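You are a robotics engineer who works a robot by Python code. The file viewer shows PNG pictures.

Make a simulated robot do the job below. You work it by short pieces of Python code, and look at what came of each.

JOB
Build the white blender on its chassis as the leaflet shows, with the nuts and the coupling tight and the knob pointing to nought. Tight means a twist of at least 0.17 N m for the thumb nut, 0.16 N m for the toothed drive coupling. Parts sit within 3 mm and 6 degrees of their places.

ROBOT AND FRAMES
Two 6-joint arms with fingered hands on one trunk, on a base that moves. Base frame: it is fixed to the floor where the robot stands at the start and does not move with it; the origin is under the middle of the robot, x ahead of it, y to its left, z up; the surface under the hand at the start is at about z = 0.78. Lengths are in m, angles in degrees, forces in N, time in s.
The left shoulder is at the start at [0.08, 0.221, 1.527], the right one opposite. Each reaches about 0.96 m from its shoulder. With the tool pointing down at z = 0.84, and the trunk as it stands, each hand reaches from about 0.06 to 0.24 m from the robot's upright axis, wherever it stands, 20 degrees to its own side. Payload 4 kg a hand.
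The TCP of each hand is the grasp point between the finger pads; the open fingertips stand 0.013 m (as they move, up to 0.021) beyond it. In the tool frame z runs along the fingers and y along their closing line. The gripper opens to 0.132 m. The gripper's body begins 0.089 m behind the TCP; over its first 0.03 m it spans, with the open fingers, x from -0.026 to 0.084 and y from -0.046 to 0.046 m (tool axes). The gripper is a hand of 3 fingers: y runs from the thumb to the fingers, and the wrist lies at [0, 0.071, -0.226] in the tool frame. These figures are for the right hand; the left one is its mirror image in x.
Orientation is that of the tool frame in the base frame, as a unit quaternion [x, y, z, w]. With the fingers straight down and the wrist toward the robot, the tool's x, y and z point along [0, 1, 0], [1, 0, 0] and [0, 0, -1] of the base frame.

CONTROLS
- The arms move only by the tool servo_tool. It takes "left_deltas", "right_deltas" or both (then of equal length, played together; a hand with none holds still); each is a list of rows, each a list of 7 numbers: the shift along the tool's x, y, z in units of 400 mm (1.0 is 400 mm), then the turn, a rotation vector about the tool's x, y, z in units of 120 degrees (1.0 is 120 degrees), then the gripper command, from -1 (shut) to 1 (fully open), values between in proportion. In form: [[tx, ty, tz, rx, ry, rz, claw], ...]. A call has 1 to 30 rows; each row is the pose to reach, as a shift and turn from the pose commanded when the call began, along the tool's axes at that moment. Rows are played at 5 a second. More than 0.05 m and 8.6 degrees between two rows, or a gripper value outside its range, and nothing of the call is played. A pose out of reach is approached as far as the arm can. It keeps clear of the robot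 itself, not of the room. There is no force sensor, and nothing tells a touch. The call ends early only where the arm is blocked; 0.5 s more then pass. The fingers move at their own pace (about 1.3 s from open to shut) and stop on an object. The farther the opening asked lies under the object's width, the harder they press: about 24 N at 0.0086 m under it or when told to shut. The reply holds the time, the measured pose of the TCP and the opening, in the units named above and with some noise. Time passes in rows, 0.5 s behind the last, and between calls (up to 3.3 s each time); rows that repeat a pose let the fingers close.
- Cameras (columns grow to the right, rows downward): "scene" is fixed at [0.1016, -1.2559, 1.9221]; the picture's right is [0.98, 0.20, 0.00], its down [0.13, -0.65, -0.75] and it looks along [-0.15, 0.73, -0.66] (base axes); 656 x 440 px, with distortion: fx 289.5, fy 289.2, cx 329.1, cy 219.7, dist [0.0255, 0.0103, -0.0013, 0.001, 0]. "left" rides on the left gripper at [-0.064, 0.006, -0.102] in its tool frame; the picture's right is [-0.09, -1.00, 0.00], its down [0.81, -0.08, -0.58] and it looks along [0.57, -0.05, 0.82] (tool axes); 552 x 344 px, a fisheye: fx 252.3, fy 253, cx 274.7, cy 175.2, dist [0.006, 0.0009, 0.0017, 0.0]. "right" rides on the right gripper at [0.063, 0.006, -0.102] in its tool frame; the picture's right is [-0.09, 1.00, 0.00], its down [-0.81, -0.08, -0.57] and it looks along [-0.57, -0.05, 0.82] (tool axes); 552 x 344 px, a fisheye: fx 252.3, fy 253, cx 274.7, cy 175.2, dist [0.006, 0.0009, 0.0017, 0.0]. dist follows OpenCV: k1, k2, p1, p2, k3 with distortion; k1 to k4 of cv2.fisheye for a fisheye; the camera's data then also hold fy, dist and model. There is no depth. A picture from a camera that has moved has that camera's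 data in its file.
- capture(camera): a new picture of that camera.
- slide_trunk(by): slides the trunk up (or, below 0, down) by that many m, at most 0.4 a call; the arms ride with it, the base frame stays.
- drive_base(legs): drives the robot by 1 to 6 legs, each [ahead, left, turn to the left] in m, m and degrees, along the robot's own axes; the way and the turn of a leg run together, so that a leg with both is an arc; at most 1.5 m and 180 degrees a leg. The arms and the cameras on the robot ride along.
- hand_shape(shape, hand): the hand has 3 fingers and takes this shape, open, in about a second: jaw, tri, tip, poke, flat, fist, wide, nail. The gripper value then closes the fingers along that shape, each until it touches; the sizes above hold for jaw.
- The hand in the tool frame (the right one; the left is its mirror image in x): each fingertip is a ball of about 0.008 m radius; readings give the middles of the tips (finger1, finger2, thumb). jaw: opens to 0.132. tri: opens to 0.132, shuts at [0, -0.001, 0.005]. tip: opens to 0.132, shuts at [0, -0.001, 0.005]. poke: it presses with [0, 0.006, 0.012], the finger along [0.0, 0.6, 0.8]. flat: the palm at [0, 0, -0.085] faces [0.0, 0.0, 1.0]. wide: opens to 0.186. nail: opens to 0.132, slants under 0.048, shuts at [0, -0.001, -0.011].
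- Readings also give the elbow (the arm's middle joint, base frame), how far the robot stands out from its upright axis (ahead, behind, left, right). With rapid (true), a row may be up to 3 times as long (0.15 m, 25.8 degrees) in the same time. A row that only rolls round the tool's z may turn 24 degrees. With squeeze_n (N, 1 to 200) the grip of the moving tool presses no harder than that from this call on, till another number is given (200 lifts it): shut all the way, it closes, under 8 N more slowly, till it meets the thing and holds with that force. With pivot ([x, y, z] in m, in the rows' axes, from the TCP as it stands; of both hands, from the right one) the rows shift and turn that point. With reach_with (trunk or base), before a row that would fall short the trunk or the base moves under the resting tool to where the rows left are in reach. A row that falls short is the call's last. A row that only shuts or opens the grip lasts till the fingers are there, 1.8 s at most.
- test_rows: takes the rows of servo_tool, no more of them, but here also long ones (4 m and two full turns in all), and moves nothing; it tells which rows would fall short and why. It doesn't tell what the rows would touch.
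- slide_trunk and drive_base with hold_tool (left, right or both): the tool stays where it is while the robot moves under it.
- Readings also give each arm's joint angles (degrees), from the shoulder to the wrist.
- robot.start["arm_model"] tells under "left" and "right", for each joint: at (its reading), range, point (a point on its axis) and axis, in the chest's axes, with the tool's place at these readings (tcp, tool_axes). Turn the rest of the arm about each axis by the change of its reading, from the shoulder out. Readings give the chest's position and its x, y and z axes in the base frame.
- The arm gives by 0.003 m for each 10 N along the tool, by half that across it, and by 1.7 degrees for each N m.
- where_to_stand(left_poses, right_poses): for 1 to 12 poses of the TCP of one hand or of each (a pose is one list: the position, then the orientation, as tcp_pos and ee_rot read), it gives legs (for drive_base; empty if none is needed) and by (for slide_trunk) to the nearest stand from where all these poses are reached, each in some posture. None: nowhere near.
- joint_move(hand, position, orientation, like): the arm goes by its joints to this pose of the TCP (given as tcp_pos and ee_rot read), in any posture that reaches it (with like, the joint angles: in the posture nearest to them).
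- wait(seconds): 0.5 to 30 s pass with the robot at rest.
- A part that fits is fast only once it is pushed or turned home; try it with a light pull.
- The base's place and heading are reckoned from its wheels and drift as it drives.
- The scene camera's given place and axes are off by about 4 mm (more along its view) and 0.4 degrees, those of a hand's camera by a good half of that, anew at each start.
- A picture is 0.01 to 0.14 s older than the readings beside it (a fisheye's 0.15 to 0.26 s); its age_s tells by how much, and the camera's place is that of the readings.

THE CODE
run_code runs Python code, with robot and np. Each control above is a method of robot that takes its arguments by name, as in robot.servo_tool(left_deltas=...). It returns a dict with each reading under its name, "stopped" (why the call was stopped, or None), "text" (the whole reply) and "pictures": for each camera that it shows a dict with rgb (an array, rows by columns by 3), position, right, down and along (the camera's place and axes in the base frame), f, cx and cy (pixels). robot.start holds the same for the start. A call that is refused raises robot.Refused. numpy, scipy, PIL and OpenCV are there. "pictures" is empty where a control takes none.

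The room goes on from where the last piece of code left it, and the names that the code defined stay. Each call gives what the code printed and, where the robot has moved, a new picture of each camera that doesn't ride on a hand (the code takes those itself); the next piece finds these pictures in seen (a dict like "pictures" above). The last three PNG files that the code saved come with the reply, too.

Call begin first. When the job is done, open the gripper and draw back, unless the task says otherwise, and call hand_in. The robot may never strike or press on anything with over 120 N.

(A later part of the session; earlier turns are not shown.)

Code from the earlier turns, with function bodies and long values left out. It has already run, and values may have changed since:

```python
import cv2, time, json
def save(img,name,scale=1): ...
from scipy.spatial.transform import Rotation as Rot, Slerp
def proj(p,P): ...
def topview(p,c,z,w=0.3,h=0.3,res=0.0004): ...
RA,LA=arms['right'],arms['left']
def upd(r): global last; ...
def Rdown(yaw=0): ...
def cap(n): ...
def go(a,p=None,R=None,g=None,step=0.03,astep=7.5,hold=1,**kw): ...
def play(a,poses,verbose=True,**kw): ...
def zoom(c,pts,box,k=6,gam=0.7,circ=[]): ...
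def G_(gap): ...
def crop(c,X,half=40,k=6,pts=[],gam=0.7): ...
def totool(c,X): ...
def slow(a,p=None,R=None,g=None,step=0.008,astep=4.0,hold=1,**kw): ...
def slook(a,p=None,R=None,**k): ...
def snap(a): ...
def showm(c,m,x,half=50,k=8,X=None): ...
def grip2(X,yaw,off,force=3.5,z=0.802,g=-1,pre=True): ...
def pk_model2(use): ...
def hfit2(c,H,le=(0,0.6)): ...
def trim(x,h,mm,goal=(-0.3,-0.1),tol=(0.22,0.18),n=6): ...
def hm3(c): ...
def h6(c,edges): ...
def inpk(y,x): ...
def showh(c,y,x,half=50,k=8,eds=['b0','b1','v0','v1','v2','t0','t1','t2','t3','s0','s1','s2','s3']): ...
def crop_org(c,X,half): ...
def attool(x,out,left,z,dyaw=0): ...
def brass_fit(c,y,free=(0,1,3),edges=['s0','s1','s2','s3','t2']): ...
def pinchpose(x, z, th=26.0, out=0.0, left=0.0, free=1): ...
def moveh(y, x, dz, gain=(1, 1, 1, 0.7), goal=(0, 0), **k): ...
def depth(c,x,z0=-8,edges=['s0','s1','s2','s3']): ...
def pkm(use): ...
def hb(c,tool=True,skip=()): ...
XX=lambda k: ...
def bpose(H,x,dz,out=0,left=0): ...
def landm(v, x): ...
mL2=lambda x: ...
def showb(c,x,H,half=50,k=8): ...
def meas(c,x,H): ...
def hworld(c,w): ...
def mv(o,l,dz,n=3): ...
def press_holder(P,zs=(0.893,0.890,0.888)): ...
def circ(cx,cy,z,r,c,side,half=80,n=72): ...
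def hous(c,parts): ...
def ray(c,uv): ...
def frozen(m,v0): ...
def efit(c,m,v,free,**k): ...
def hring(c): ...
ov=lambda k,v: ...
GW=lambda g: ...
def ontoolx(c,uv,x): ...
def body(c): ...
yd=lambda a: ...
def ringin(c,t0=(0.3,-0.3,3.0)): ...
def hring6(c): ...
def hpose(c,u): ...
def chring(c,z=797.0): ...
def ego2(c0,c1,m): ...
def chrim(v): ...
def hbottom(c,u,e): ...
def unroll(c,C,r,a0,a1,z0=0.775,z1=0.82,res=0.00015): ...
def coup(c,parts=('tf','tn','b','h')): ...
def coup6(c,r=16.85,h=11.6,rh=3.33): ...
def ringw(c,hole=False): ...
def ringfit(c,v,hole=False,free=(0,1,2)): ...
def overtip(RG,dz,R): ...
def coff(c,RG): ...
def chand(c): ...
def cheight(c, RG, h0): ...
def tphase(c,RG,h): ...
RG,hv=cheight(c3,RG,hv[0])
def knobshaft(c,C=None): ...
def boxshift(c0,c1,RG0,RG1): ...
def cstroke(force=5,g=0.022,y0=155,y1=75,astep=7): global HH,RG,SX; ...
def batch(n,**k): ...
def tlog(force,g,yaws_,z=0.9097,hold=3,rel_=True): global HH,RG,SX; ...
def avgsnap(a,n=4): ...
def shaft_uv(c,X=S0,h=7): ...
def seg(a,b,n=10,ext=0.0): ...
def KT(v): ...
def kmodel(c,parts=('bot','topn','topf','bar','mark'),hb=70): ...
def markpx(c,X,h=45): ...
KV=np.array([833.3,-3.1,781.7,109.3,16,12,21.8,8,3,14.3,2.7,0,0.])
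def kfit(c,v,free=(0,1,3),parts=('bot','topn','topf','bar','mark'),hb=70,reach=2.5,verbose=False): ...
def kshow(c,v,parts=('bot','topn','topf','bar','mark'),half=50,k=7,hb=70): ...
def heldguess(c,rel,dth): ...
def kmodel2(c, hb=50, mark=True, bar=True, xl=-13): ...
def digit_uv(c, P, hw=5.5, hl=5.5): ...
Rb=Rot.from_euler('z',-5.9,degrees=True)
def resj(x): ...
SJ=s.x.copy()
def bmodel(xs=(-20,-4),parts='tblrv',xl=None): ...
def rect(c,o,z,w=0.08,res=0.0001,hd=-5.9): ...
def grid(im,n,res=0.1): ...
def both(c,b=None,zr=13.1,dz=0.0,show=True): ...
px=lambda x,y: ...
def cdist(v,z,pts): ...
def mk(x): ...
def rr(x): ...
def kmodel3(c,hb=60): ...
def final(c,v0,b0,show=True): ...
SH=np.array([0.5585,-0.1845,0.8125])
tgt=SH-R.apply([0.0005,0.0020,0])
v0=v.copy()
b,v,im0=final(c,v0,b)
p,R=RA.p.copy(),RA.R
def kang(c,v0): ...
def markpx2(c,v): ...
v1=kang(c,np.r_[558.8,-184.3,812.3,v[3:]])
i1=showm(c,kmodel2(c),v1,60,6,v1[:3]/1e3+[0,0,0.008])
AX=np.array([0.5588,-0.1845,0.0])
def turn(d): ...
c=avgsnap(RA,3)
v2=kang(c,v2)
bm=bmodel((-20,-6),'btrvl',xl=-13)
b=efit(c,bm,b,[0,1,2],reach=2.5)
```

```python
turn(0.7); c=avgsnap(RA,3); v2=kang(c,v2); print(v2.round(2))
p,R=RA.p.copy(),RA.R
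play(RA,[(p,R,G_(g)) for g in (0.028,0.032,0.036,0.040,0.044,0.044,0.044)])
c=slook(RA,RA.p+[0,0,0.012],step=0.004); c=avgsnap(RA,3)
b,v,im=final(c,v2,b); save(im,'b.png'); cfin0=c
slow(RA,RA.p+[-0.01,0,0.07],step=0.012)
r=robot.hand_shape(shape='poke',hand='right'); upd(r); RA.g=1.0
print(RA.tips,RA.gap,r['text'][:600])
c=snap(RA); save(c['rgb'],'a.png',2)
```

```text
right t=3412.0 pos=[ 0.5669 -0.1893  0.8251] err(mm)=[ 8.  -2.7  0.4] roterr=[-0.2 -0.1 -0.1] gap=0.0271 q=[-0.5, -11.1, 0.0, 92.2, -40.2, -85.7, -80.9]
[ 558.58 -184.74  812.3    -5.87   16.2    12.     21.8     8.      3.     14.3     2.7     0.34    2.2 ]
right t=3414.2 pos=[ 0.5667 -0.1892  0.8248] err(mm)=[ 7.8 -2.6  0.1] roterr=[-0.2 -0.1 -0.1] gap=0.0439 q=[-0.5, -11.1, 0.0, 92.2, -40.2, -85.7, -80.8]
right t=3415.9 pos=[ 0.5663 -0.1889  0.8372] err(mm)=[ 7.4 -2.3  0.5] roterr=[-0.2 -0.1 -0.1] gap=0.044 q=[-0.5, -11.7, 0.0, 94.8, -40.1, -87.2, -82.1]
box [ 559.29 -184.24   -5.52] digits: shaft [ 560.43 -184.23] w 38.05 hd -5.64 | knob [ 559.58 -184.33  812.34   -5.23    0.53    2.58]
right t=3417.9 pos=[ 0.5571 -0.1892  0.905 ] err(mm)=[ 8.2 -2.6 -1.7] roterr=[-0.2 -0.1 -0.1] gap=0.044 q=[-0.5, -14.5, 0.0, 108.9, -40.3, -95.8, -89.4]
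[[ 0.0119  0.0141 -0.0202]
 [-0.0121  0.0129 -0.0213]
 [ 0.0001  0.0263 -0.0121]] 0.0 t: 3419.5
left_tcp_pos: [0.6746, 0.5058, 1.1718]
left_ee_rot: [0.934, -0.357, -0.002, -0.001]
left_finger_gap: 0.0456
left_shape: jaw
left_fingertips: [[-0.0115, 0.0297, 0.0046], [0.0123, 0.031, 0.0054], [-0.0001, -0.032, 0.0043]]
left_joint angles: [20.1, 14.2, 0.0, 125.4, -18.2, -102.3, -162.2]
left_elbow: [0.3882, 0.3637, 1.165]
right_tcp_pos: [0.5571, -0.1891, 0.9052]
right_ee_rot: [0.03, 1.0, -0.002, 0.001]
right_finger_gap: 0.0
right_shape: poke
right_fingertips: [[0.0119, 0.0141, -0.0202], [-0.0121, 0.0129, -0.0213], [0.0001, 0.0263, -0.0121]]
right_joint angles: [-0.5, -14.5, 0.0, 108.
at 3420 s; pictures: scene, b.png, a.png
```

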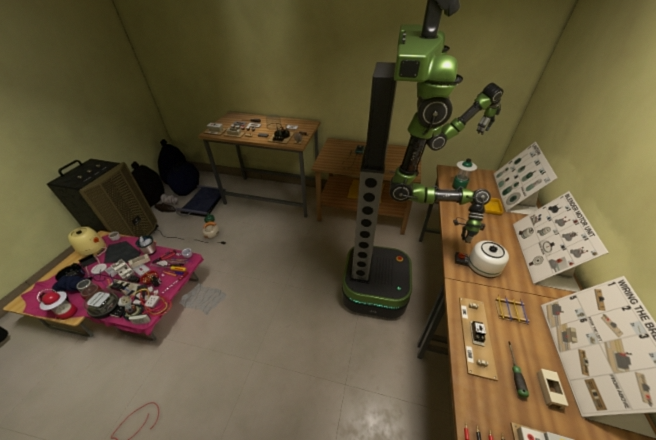

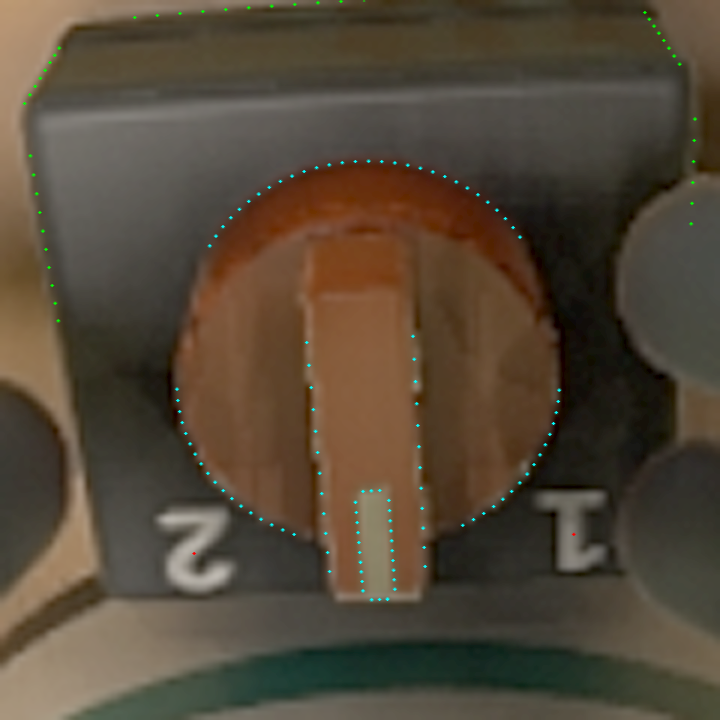

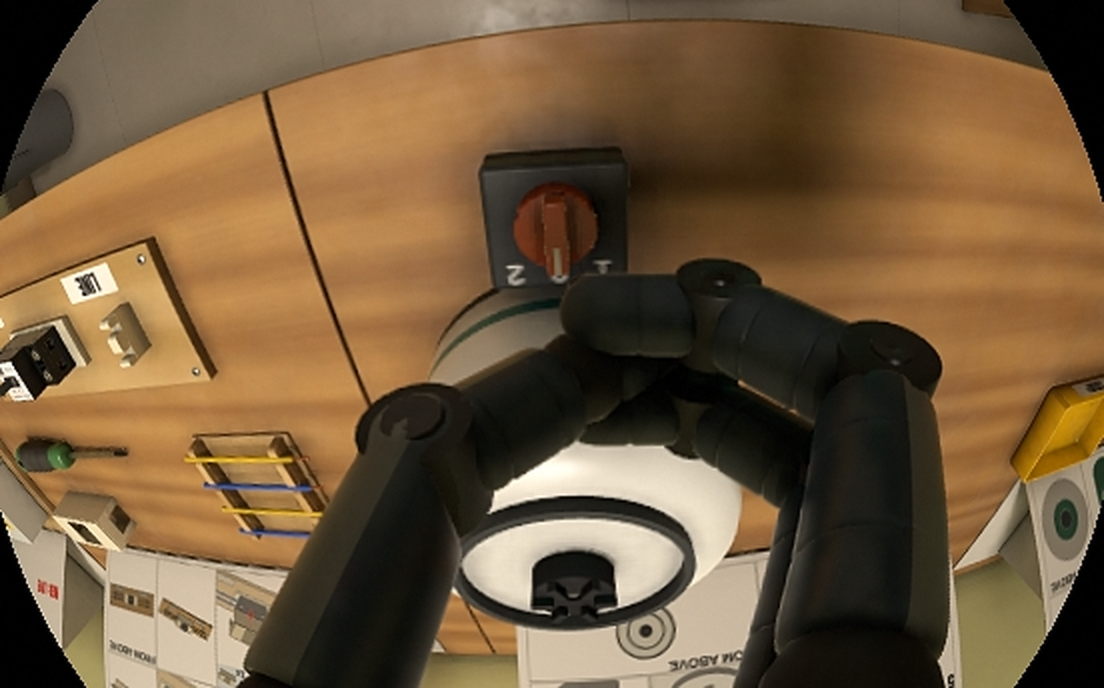

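```python
play(RA,[(RA.p,RA.R,1.0)]*8,squeeze_n=30); print(RA.tips,RA.gap)
c=snap(RA); save(c['rgb'],'a.png',2)
```

```text
right t=3421.3 pos=[ 0.5571 -0.1891  0.9052] err(mm)=[ 8.2 -2.5 -1.5] roterr=[-0.2 -0.1 -0.1] gap=0.0 q=[-0.5, -14.5, 0.0, 108.9, -40.3, -95.9, -89.4]
[[ 0.0123  0.0137 -0.0212]
 [-0.0123  0.013  -0.0221]
 [ 0.0003  0.0259 -0.0137]] 0.0
at 3421 s; pictures: scene, a.png
```

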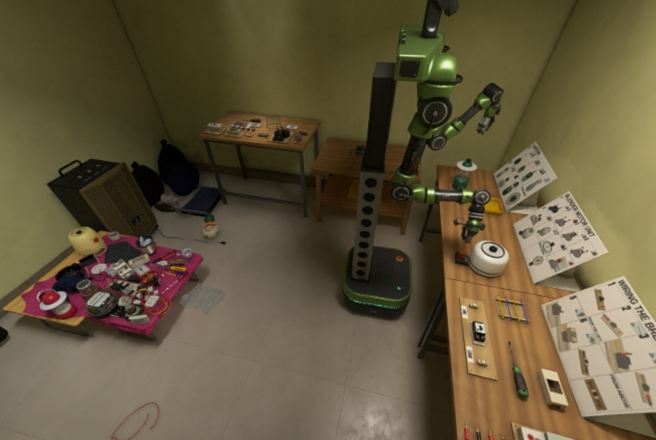

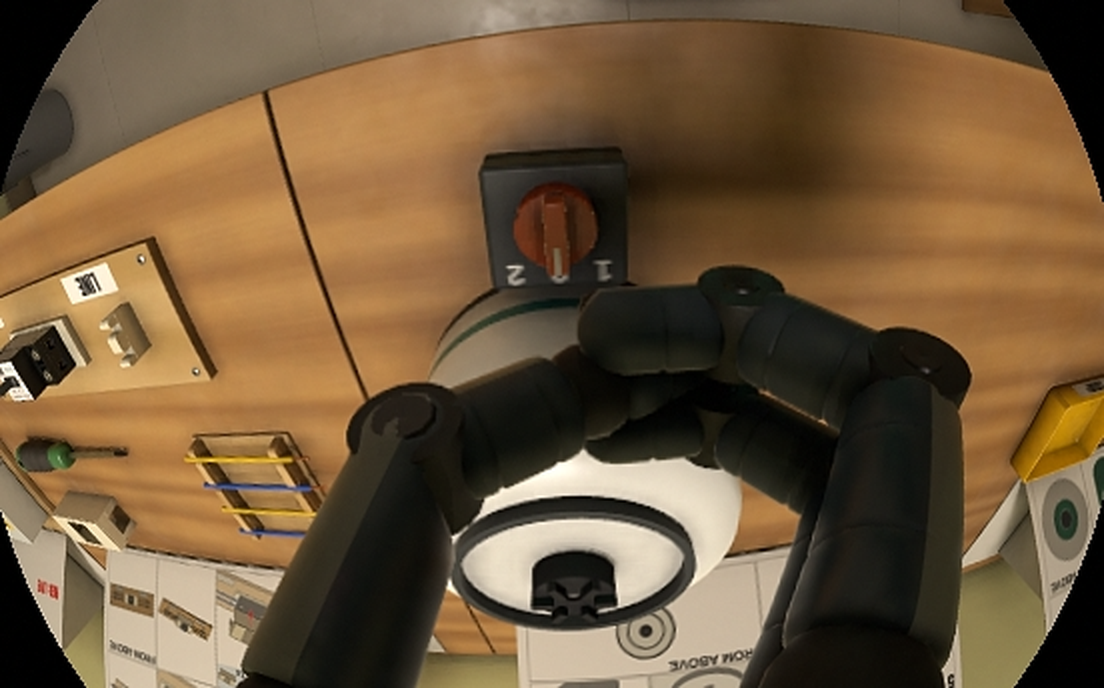

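```python
r=robot.hand_shape(shape='jaw',hand='right'); upd(r); RA.g=1.0; print(RA.tips,RA.gap)
p,R=RA.p.copy(),RA.R
play(RA,[(p,R,g) for g in (0.3,-0.3,-0.8,-1,-1,-1,-1,-1)],squeeze_n=15); print(RA.tips)
R=Rdown(84); tgt=np.array([0.5590,-0.1843,0])-R.apply([RA.tips[2,0],RA.tips[2,1],0]); print(tgt)
c=slook(RA,[tgt[0],tgt[1],0.853],R,step=0.008); c=avgsnap(RA,2)
save(crop(c,[0.559,-0.184,0.83],75,6,gam=0.55),'b.png')
```

```text
[[ 0.0122  0.0715  0.0055]
 [-0.0117  0.0679  0.0068]
 [ 0.0001 -0.0677  0.0067]] 0.1291
right t=3427.4 pos=[ 0.5571 -0.1891  0.9052] err(mm)=[ 8.2 -2.5 -1.5] roterr=[-0.2 -0.1 -0.1] gap=0.0 q=[-0.5, -14.5, 0.0, 108.9, -40.3, -95.9, -89.4]
[[ 0.0121  0.0044  0.0042]
 [-0.0121  0.0025  0.0045]
 [-0.0004 -0.002   0.0022]]
[ 0.5588 -0.1823  0.    ]
right t=3429.7 pos=[ 0.5661 -0.1842  0.8533] err(mm)=[ 7.3 -1.9  0.3] roterr=[-0.4 -0.2 -0.2] gap=0.0 q=[-1.3, -11.7, 0.0, 97.6, -39.9, -91.6, -81.3]
at 3430 s; pictures: scene, b.png
```

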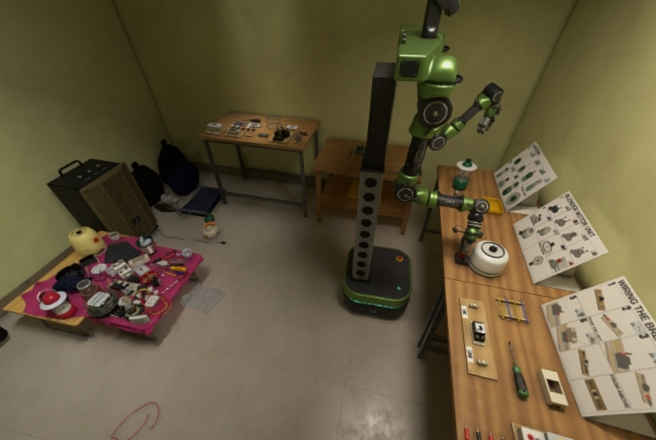

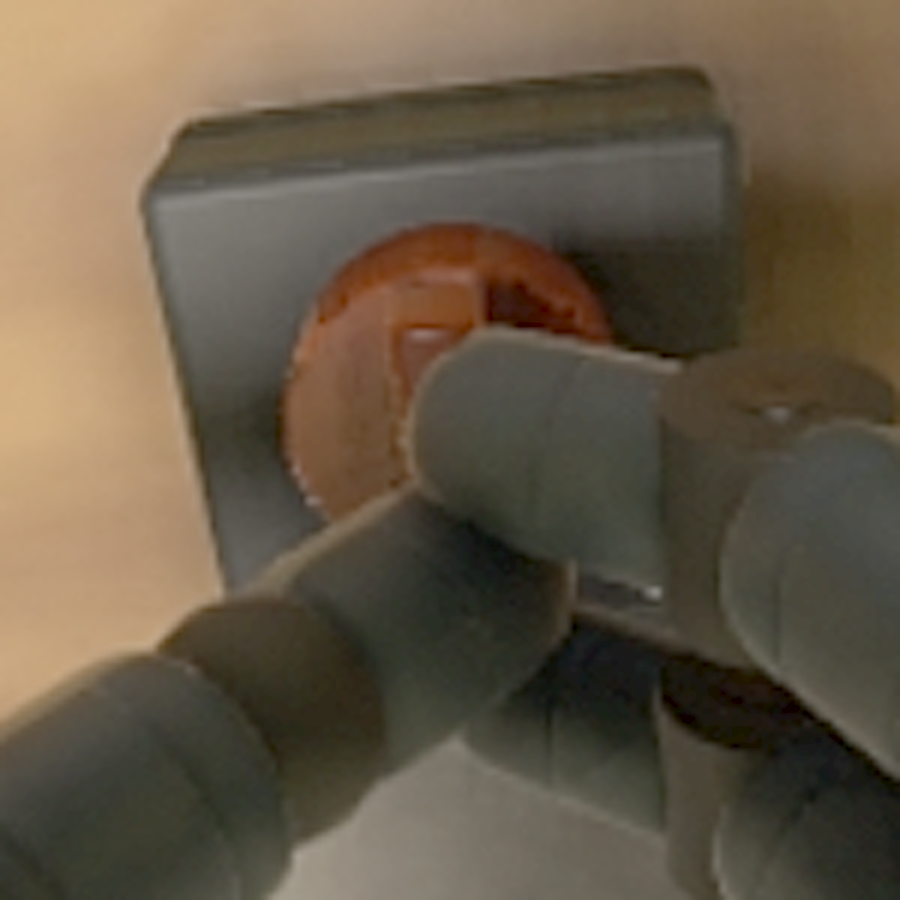

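```python
vv=v.copy(); vv[11:]=0; vv[2]=812.5; vv[4]=16.2
bm=bmodel((-20,-6),'btrvl',xl=-8); b=efit(c,bm,b,[0,1,2],reach=3.0); b=efit(c,bm,b,[0,1,2],reach=1.5)
tgt=np.array([b[0]+0.3,b[1],0])/1e3-R.apply([0,0.0028,0]); print(tgt)
slow(RA,[tgt[0],tgt[1],0.848],step=0.003,hold=2); c0=snap(RA)
ims=[crop(c0,[0.559,-0.184,0.83],70,3,gam=0.55)]
for z in (0.8445,0.8425,0.8405):
    slow(RA,[tgt[0],tgt[1],z],step=0.002,hold=3); c=snap(RA); print(RA.tips.round(4).tolist()); ims.append(crop(c,[0.559,-0.184,0.83],70,3,gam=0.55))
save(np.hstack(ims),'b.png')
```

```text
fit [ 558.9  -184.21   -5.58    0.    -22.3    29.61  -28.6   -22.28   29.15  -29.64] rms 0.39
fit [ 558.9  -184.19   -5.58    0.    -22.3    29.61  -28.6   -22.28   29.15  -29.64] rms 0.24
[ 0.5589 -0.187   0.    ]
right t=3431.2 pos=[ 0.5657 -0.1896  0.8493] err(mm)=[ 6.8 -2.6  1.3] roterr=[-0.2 -0.2 -0.2] gap=0.0 q=[-0.3, -11.4, 0.0, 96.6, -39.9, -90.4, -81.6]
right t=3432.7 pos=[ 0.5659 -0.1895  0.8469] err(mm)=[ 7.  -2.5  2.4] roterr=[-0.4 -0.3 -0.2] gap=0.0 q=[-0.4, -11.4, 0.0, 96.1, -39.9, -89.9, -81.1]
[[0.0121, 0.0044, 0.0042], [-0.0121, 0.0025, 0.0045], [-0.0004, -0.002, 0.0022]]
right t=3434.0 pos=[ 0.566  -0.1894  0.8467] err(mm)=[ 7.1 -2.4  4.2] roterr=[-0.2 -0.3 -0.2] gap=0.0 q=[-0.3, -11.4, 0.0, 95.9, -39.9, -89.9, -81.2]
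[[0.0126, 0.0038, 0.0045], [-0.0121, 0.0025, 0.0045], [-0.0004, -0.002, 0.0022]]
right t=3435.3 pos=[ 0.5661 -0.1893  0.8465] err(mm)=[ 7.2 -2.3  6. ] roterr=[-0.4 -0.3 -0.2] gap=0.0 q=[-0.3, -11.2, 0.0, 95.7, -39.9, -89.9, -81.1]
[[0.0116, 0.0036, 0.0031], [-0.0121, 0.0025, 0.0045], [-0.0004, -0.002, 0.0022]]
at 3435 s; pictures: scene, b.png
```

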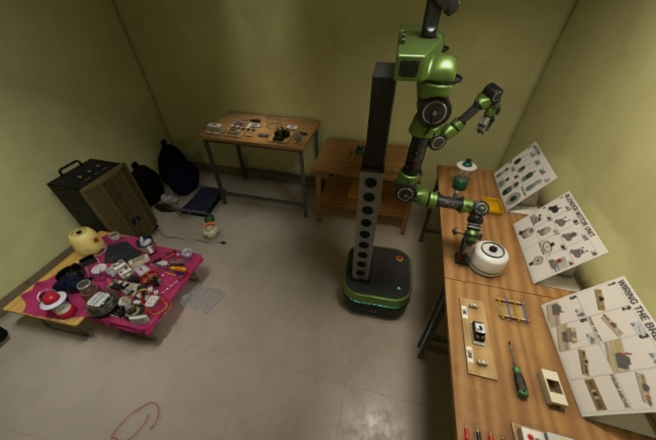

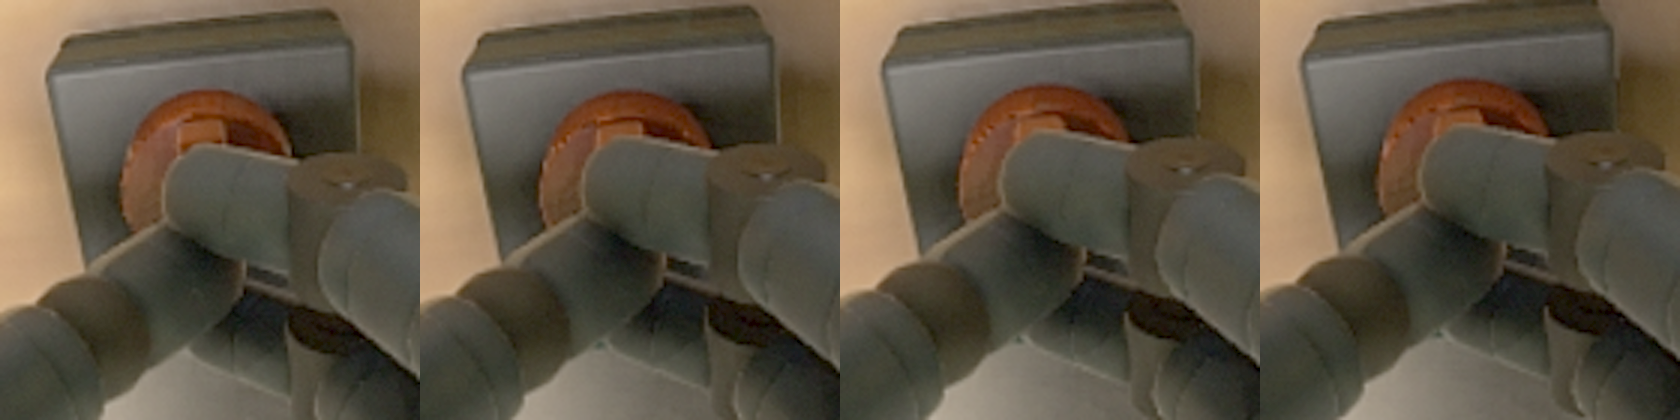

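```python
slow(RA,RA.p+[0,0,0.016],step=0.003)
p,R=RA.p.copy(),RA.R
play(RA,[(p,R,G_(g)) for g in (0.015,0.03,0.044,0.044,0.044,0.044)])
R=Rdown(85); tgt=np.array([0.5591,-0.1843,0])-R.apply([0.0005,0.0020,0])
slow(RA,[tgt[0],tgt[1],0.838],R,step=0.005,hold=2); c=avgsnap(RA,3)
v0=KV.copy(); v0[:4]=[559.1,-184.3,812.5,-5.9]; v0[4]=16.2
b,v,im=final(c,v0,b); save(im,'b.png')
```

```text
right t=3437.3 pos=[ 0.5667 -0.1905  0.8574] err(mm)=[ 7.8 -3.5  0.9] roterr=[-0.2 -0.2 -0.2] gap=0.0 q=[-0.2, -11.8, 0.0, 98.4, -39.9, -91.4, -82.6]
right t=3440.0 pos=[ 0.5669 -0.1906  0.8572] err(mm)=[ 8.  -3.6  0.7] roterr=[-0.4 -0.2 -0.2] gap=0.0435 q=[-0.2, -11.8, 0.0, 98.3, -40.0, -91.4, -82.6]
right t=3441.7 pos=[ 0.5658 -0.1887  0.8395] err(mm)=[ 6.4 -2.4  1.5] roterr=[-0.3  0.  -0.3] gap=0.0435 q=[-0.6, -11.4, 0.0, 94.9, -40.1, -88.8, -81.2]
box [ 559.59 -184.09   -5.58] digits: shaft [ 559.67 -184.21] w 37.7 hd -5.32 | knob [ 560.57 -184.27  810.9    -5.54    0.32    1.8 ]
at 3442 s; pictures: scene, b.png
```

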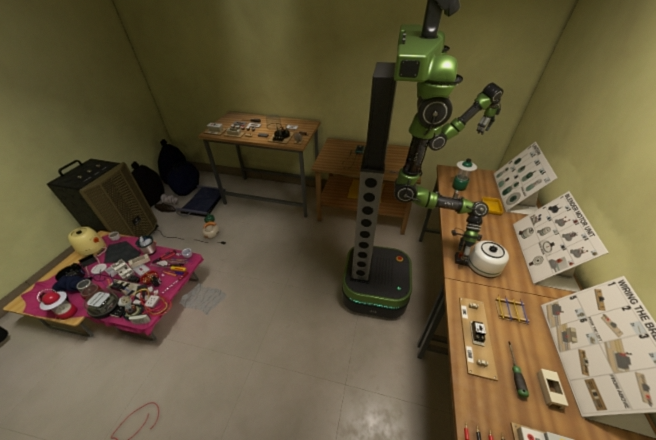

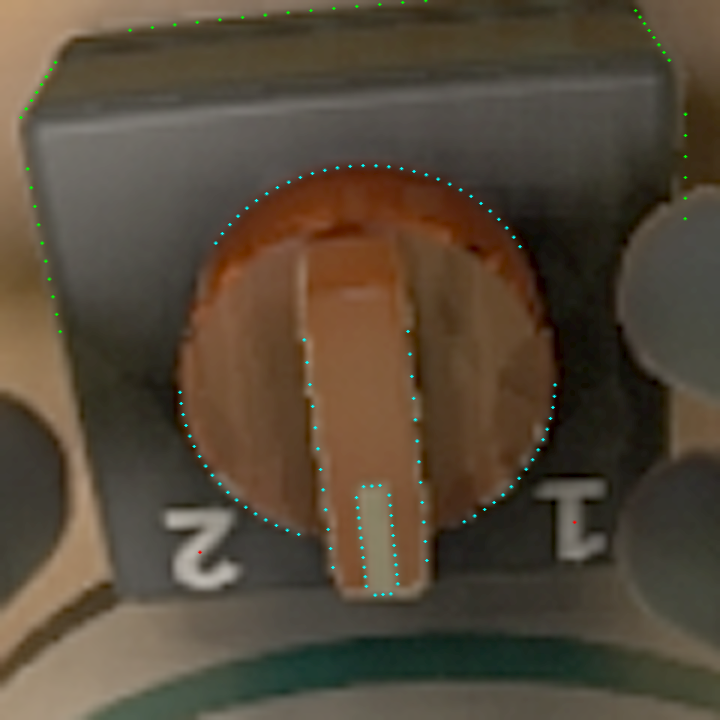

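```python
tgt=np.array([0.5596,-0.1843,0])-R.apply([0.0005,0.0020,0])
slow(RA,[tgt[0],tgt[1],0.8243],R,step=0.004,hold=3)
p,R=RA.p.copy(),RA.R
play(RA,[(p,R,G_(g)) for g in (0.038,0.034,0.030,0.027,0.024,0.024,0.024,0.024)],squeeze_n=4)
cA=avgsnap(RA,3)
slow(RA,RA.p+[0,0,0.0025],step=0.001,hold=3); cB=avgsnap(RA,3)
box=(215,90,345,220)
save(np.hstack([zoom(cA,[],box,6,0.6),zoom(cB,[],box,6,0.6)]),'b.png')
for c in (cA,cB):
    vv=kang(c,np.r_[559.4,-184.3,812.5,-5.7,v0[4:]]); T,_=KT(vv); print('mark px',proj(c,T([[3,0,21.8],[14.3,0,21.8],[-16,0,0]])).round(2).tolist(),vv[3].round(2))
    P=Rb.apply([SJ[5],SJ[6],0])+[559.5,-184.2,812.5]
    for _ in range(2): uv,P=digit_uv(c,P,4.8,5.5)
    print('digit2',uv.round(2))
```

```text
right t=3443.6 pos=[ 0.5667 -0.1905  0.8258] err(mm)=[ 6.8 -4.2  1.5] roterr=[-0.3  0.  -0.3] gap=0.0435 q=[-0.2, -10.7, 0.0, 91.9, -40.1, -86.8, -79.9]
right t=3446.2 pos=[ 0.5667 -0.19    0.8254] err(mm)=[ 6.8 -3.7  1.1] roterr=[-0.3  0.  -0. ] gap=0.0283 q=[-0.3, -10.7, 0.0, 91.9, -40.1, -86.8, -79.8]
right t=3447.9 pos=[ 0.5679 -0.19    0.8268] err(mm)=[ 8.  -3.7  0. ] roterr=[-0.3  0.  -0. ] gap=0.0285 q=[-0.4, -10.6, 0.0, 92.0, -40.1, -87.0, -79.9]
mark px [[280.2, 178.65], [282.08, 197.65], [276.2, 117.98]] -5.58
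digit2 [248.47 187.54]
mark px [[279.01, 174.69], [281.07, 193.88], [274.93, 115.67]] -5.29
digit2 [247.86 184.6 ]
at 3448 s; pictures: scene, b.png
```

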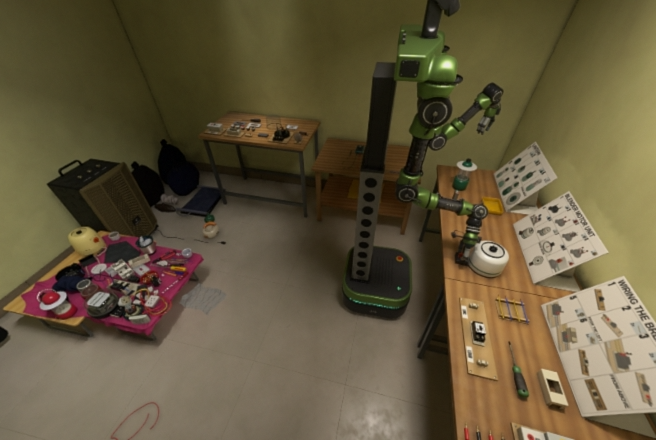

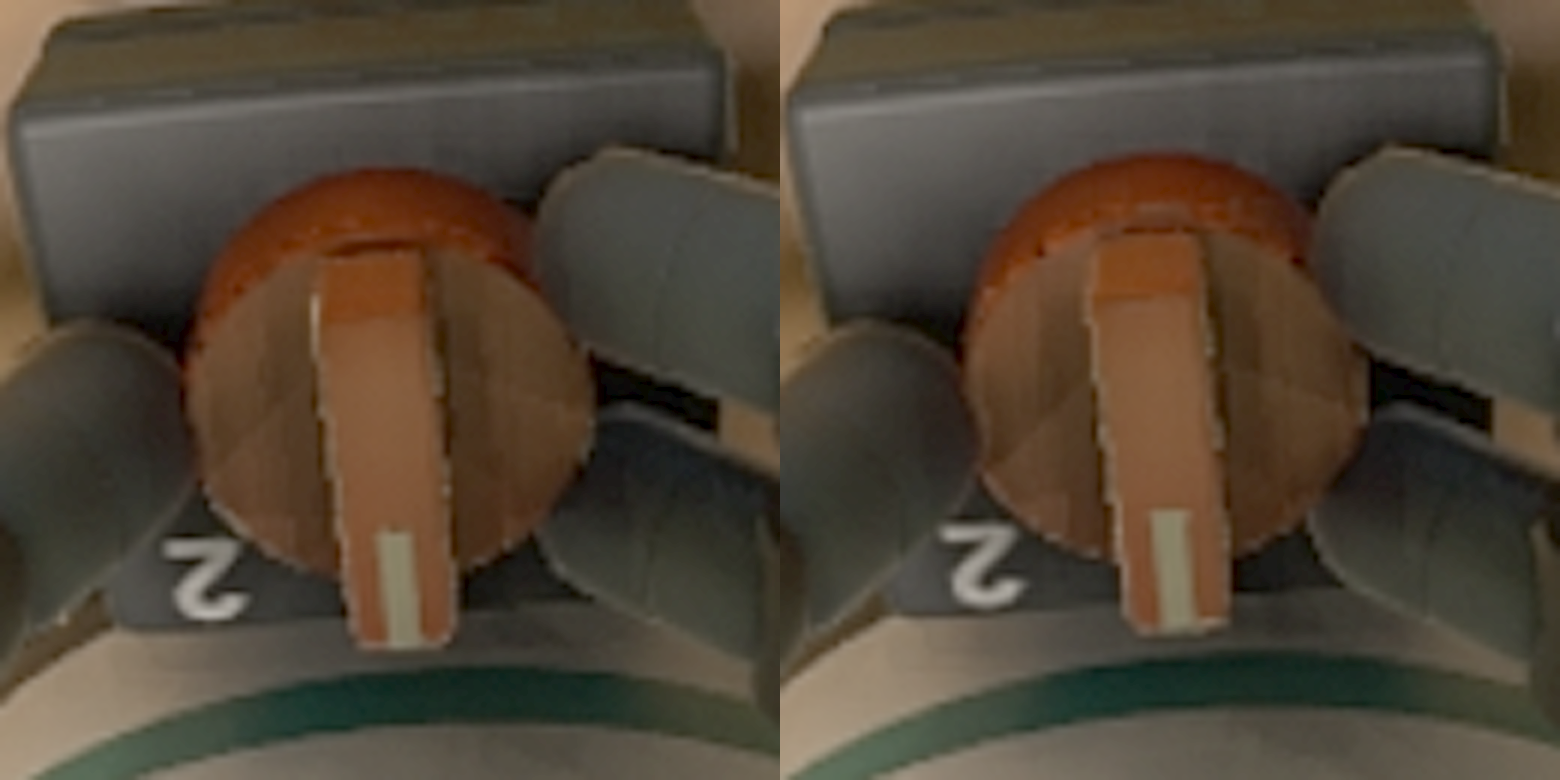

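```python
p,R=RA.p.copy(),RA.R
play(RA,[(p,R,G_(g)) for g in (0.029,0.034,0.040,0.046,0.052,0.052,0.052)])
slow(RA,RA.p+[0,0,0.014],step=0.004,hold=2); c=avgsnap(RA,3)
b,v,im=final(c,v0,b)
slow(RA,[0.575,-0.186,0.945],step=0.012,hold=2,g=G_(0.08)); c=avgsnap(RA,3)
tv=np.asarray(topview(c,[0.560,-0.184],0.8225,0.09,0.09,0.000125))
tv=(255*(tv/255.)**0.6).astype(np.uint8)
save(np.hstack([im,cv2.resize(tv,(720,720))]),'b.png'); save(c['rgb'],'a.png',2)
```

```text
right t=3450.3 pos=[ 0.5679 -0.19    0.8266] err(mm)=[ 8.  -3.7 -0.2] roterr=[-0.3  0.  -0.2] gap=0.0523 q=[-0.4, -10.7, 0.0, 92.2, -40.1, -87.1, -80.0]
right t=3452.0 pos=[ 0.5677 -0.1895  0.8419] err(mm)=[ 7.8 -3.2  1.1] roterr=[-0.3  0.  -0.2] gap=0.0523 q=[-0.5, -11.3, 0.0, 95.2, -40.1, -89.0, -81.5]
box [ 559.31 -183.71   -5.49] digits: shaft [ 560.09 -183.93] w 37.77 hd -5.16 | knob [ 560.35 -183.83  811.6    -5.43    0.35    0.95]
right t=3454.7 pos=[ 0.5832 -0.1886  0.9466] err(mm)=[ 8.2 -2.6  1.6] roterr=[-0.2  0.1 -0.2] gap=0.0783 q=[-0.6, -9.9, 0.0, 111.4, -41.2, -102.5, -92.8]
at 3455 s; pictures: scene, b.png, a.png
```

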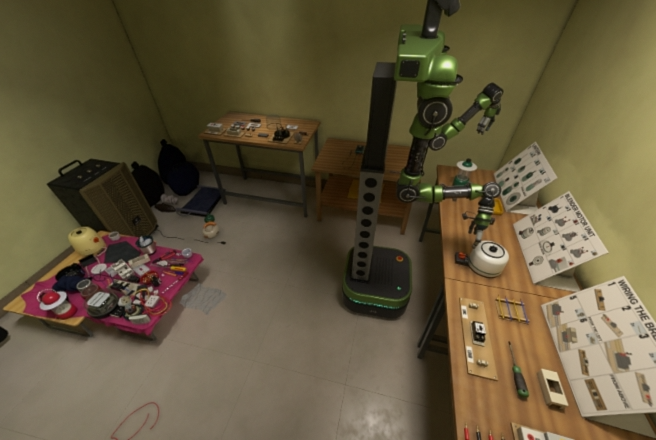

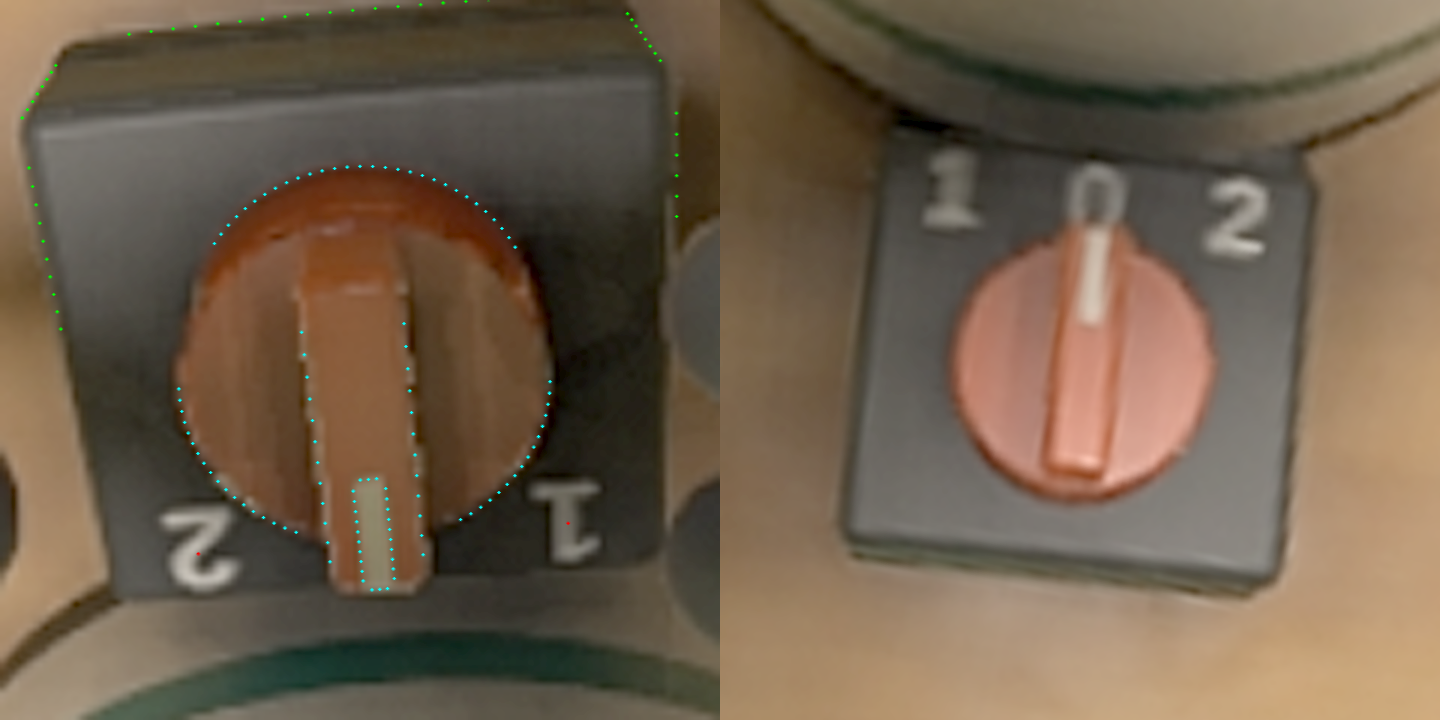

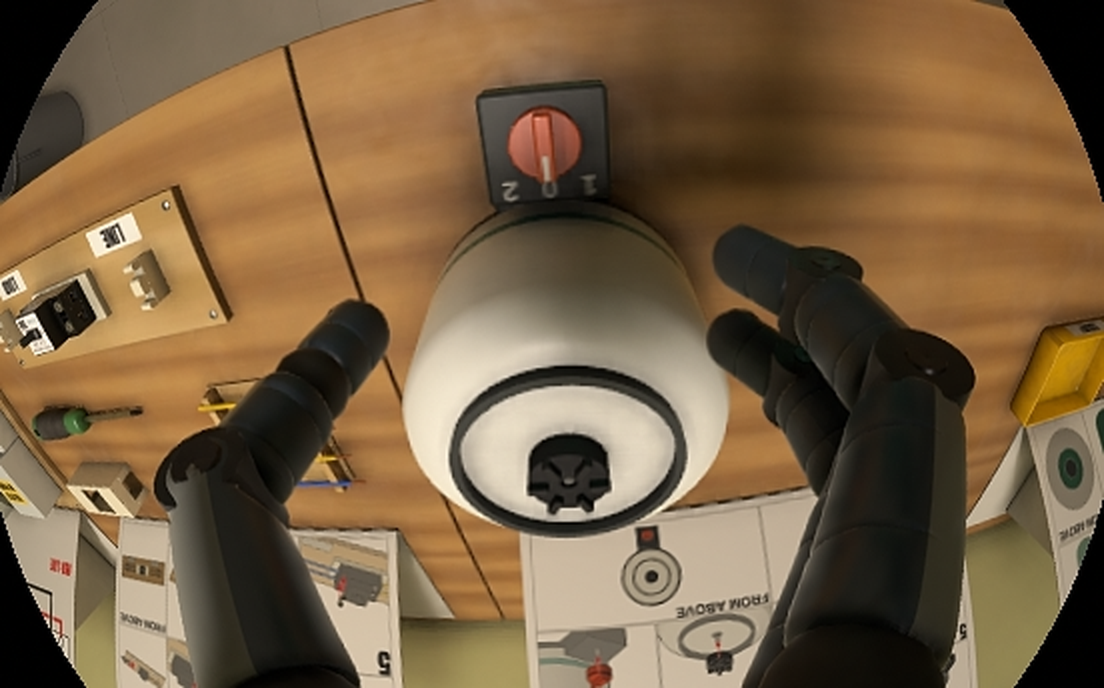

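```python
import linecache
ks=sorted([k for k in linecache.cache if k.startswith('code') and k[4:].isdigit()],key=lambda k:int(k[4:]))
print(len(ks),ks[:3],ks[-3:])
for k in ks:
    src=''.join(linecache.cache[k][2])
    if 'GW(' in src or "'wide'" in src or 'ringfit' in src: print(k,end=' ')
```

```text
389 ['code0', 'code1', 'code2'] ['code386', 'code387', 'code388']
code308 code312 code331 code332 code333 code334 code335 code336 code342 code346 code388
at 3455 s; pictures: none, as the robot has not moved
```

```python
Rq=Rdown(124)
go(RA,[0.60,-0.19,0.975],Rdown(95))
go(RA,[0.673,-0.1945,0.97],Rq,g=G_(0.047))
c=slook(RA,[0.673,-0.1945,0.925],Rq,step=0.008)
RG1=ringfit(c,RG); print(RG,RG1,totool(c,RG1/1e3)*1e3)
cH0=c
save(zoom(c,[(np.vstack([P[k] for P,k in ringw(c)(RG1)]),(255,0,0))],(150,10,400,250),4,0.6),'a.png')
```

```text
right t=3455.8 pos=[ 0.6076 -0.1932  0.9769] err(mm)=[ 7.6 -3.2  1.9] roterr=[-0.3  0.1  0.2] gap=0.0783 q=[0.3, -7.4, 0.0, 114.1, -40.7, -99.4, -104.8]
right t=3457.2 pos=[ 0.6801 -0.1961  0.971 ] err(mm)=[ 7.1 -1.6  1. ] roterr=[-0.  -0.4  0.2] gap=0.0475 q=[2.6, -1.7, 0.0, 107.4, -31.6, -80.4, -128.2]
right t=3459.2 pos=[ 0.6809 -0.1971  0.9269] err(mm)=[ 7.9 -2.6  1.9] roterr=[-0.  -0.3  0.1] gap=0.0474 q=[2.8, -2.4, 0.0, 100.7, -32.5, -74.1, -124.2]
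[ 672.0075 -193.2747  901.8413] [ 672.6128 -195.1839  902.1709] [ 0.7034 -0.3504 22.8291]
at 3459 s; pictures: scene, a.png
```

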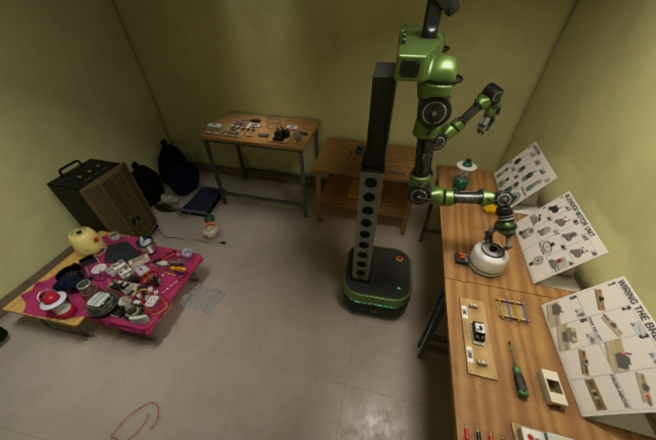

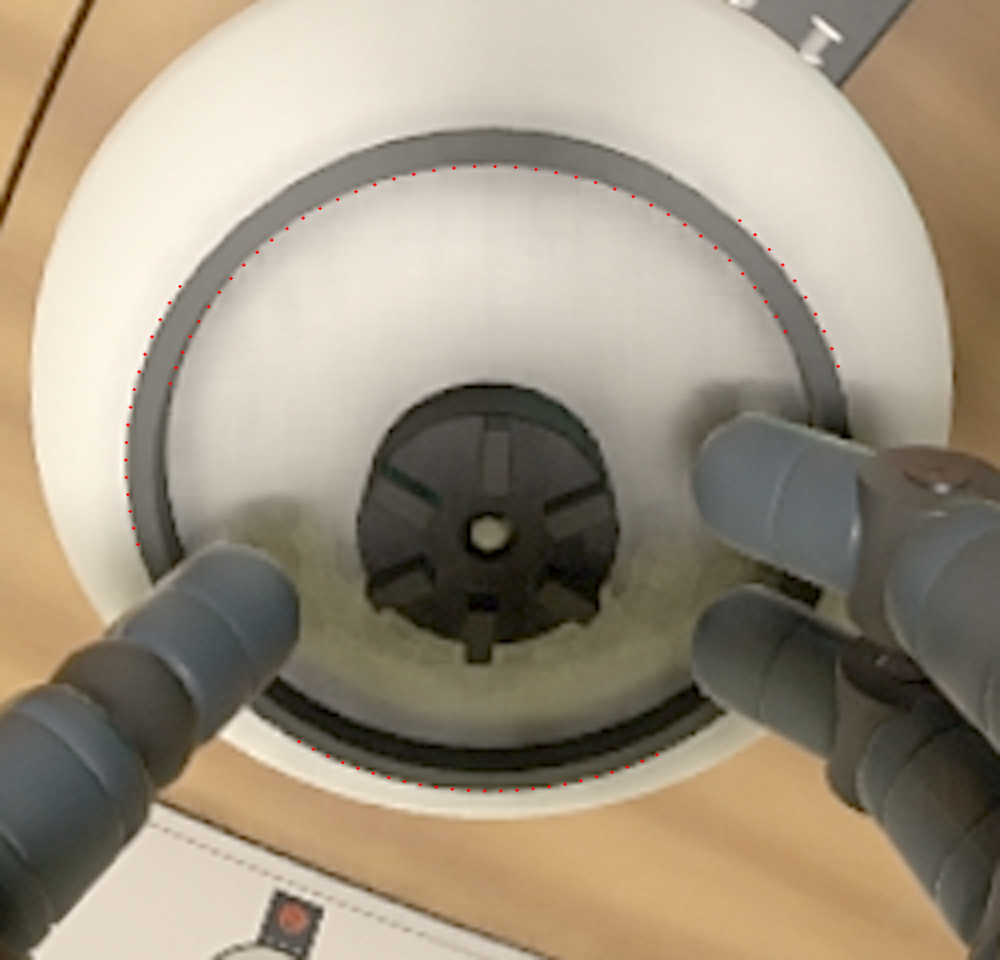

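```python
pc=np.array([0.6728,-0.1953])
slow(RA,[*pc,0.909],step=0.004,hold=2,squeeze_n=30)
ims=[]
for z in (0.9055,0.903,0.9005):
    slow(RA,[*pc,z],step=0.002,hold=3); c=snap(RA); print(RA.tips.round(4).tolist()); ims.append(zoom(c,[],(190,80,360,220),3,0.6))
    if RA.gap<0.041: break
slow(RA,[*pc,0.925],step=0.004,hold=3); cH1=snap(RA)
RG2=ringfit(cH1,RG1); print(RG1,RG2)
save(np.hstack(ims),'b.png'); save(np.hstack([zoom(k,[],(180,40,380,220),4,0.6) for k in (cH0,cH1)]),'a.png')
```

```text
right t=3461.1 pos=[ 0.6796 -0.1971  0.9111] err(mm)=[ 6.8 -1.8  2.1] roterr=[-0.1 -0.1  0.1] gap=0.0474 q=[2.9, -2.5, 0.0, 98.1, -32.8, -71.9, -122.9]
right t=3462.6 pos=[ 0.6801 -0.1976  0.9109] err(mm)=[ 7.3 -2.3  5.4] roterr=[ 0.1 -0.1  0.1] gap=0.0479 q=[3.2, -2.2, 0.0, 97.8, -32.5, -71.8, -123.3]
[[0.0122, 0.0318, 0.0049], [-0.0122, 0.032, 0.0046], [0.0004, -0.0323, 0.0039]]
right t=3463.9 pos=[ 0.68   -0.1974  0.9108] err(mm)=[ 7.2 -2.1  7.8] roterr=[ 0.4 -0.   0.2] gap=0.048 q=[3.2, -2.0, 0.0, 97.6, -32.4, -71.8, -123.3]
[[0.0122, 0.0318, 0.0049], [-0.0122, 0.032, 0.0046], [0.0004, -0.0323, 0.0039]]
right t=3465.7 pos=[ 0.6805 -0.1968  0.9096] err(mm)=[ 7.7 -1.5  9.1] roterr=[0.3 0.1 0.2] gap=0.0488 q=[3.2, -1.9, 0.0, 97.4, -32.3, -71.7, -123.4]
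[[0.0122, 0.0318, 0.0049], [-0.0122, 0.031, 0.0054], [0.0004, -0.0323, 0.0039]]
right t=3468.2 pos=[ 0.6795 -0.1971  0.9257] err(mm)=[ 6.7 -1.8  0.7] roterr=[-0.2 -0.3  0.1] gap=0.0465 q=[2.9, -2.4, 0.0, 100.7, -32.5, -74.0, -124.3]
[ 672.6128 -195.1839  902.1709] [ 672.5841 -195.3541  902.2265]
at 3468 s; pictures: scene, b.png, a.png
```

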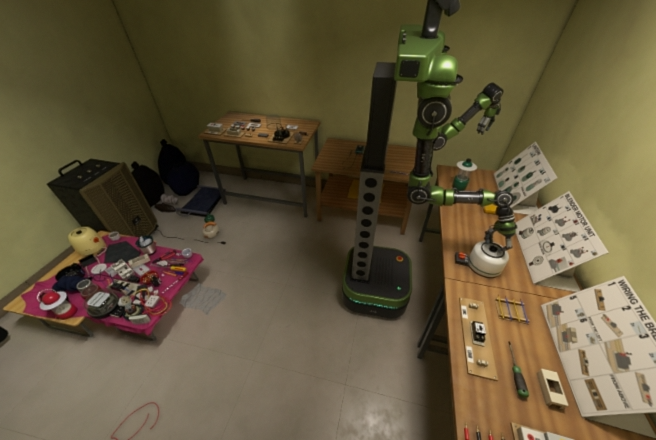

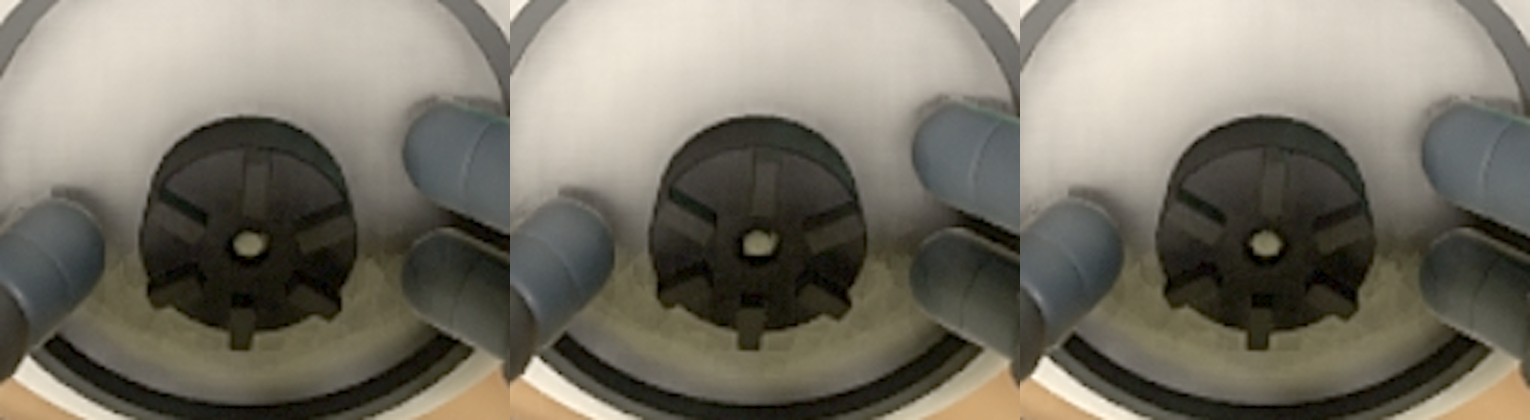

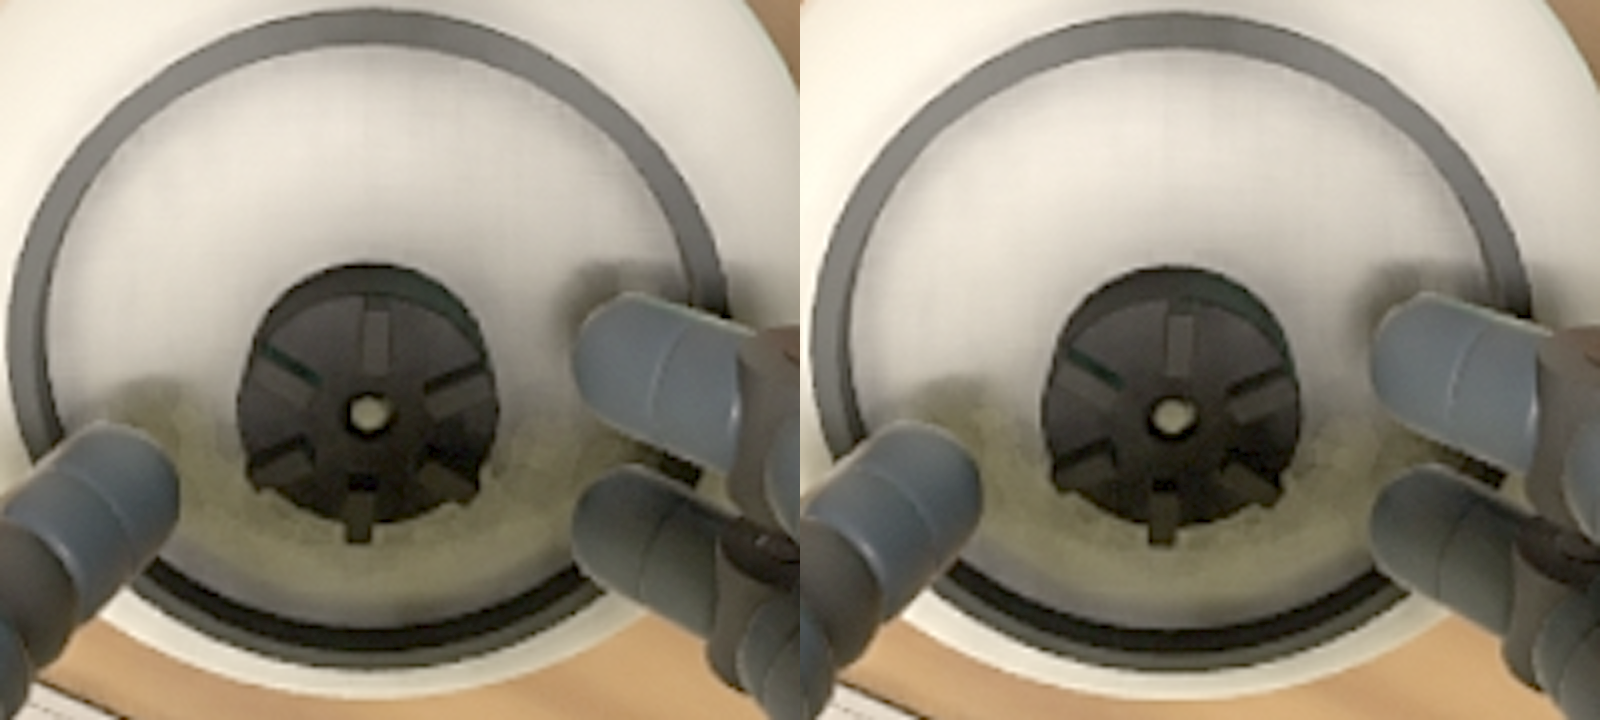

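```python
slow(RA,RA.p+[0,0,0.05],step=0.012)
go(RA,[0.62,-0.17,1.08],Rdown(100),g=1.0,hold=4)
c=avgsnap(RA,2); save(c['rgb'],'a.png',2)
play(LA,[(LA.p,LA.R,1.0)]*7)
s0=robot.start['pictures']['scene']['rgb']; s1=cap('scene')['rgb']
x0,x1,y0,y1=425,625,130,440
save(np.hstack([cv2.resize(s[y0:y1,x0:x1],None,fx=3.4,fy=3.4,interpolation=cv2.INTER_CUBIC) for s in (s0,s1)]),'b.png')
save(snap(LA)['rgb'],'c.png',2)
```

```text
right t=3470.1 pos=[ 0.6795 -0.1993  0.9777] err(mm)=[ 6.7 -4.   2.7] roterr=[-0.2 -0.3  0.1] gap=0.0465 q=[3.0, -1.6, 0.0, 108.3, -31.4, -81.1, -129.0]
right t=3471.9 pos=[ 0.6277 -0.1738  1.0825] err(mm)=[ 7.7 -3.8  2.5] roterr=[-0.1 -0.1  0.1] gap=0.132 q=[-2.7, 0.1, 0.0, 125.2, -43.5, -112.0, -118.8]
left t=3474.3 pos=[0.6737 0.5066 1.1729] err(mm)=[-6.3  6.6  2.9] roterr=[0.3 0.1 0.2] gap=0.1305 q=[20.1, 14.2, 0.0, 125.5, -18.2, -102.4, -162.2]
at 3474 s; pictures: scene, a.png, b.png, c.png
```

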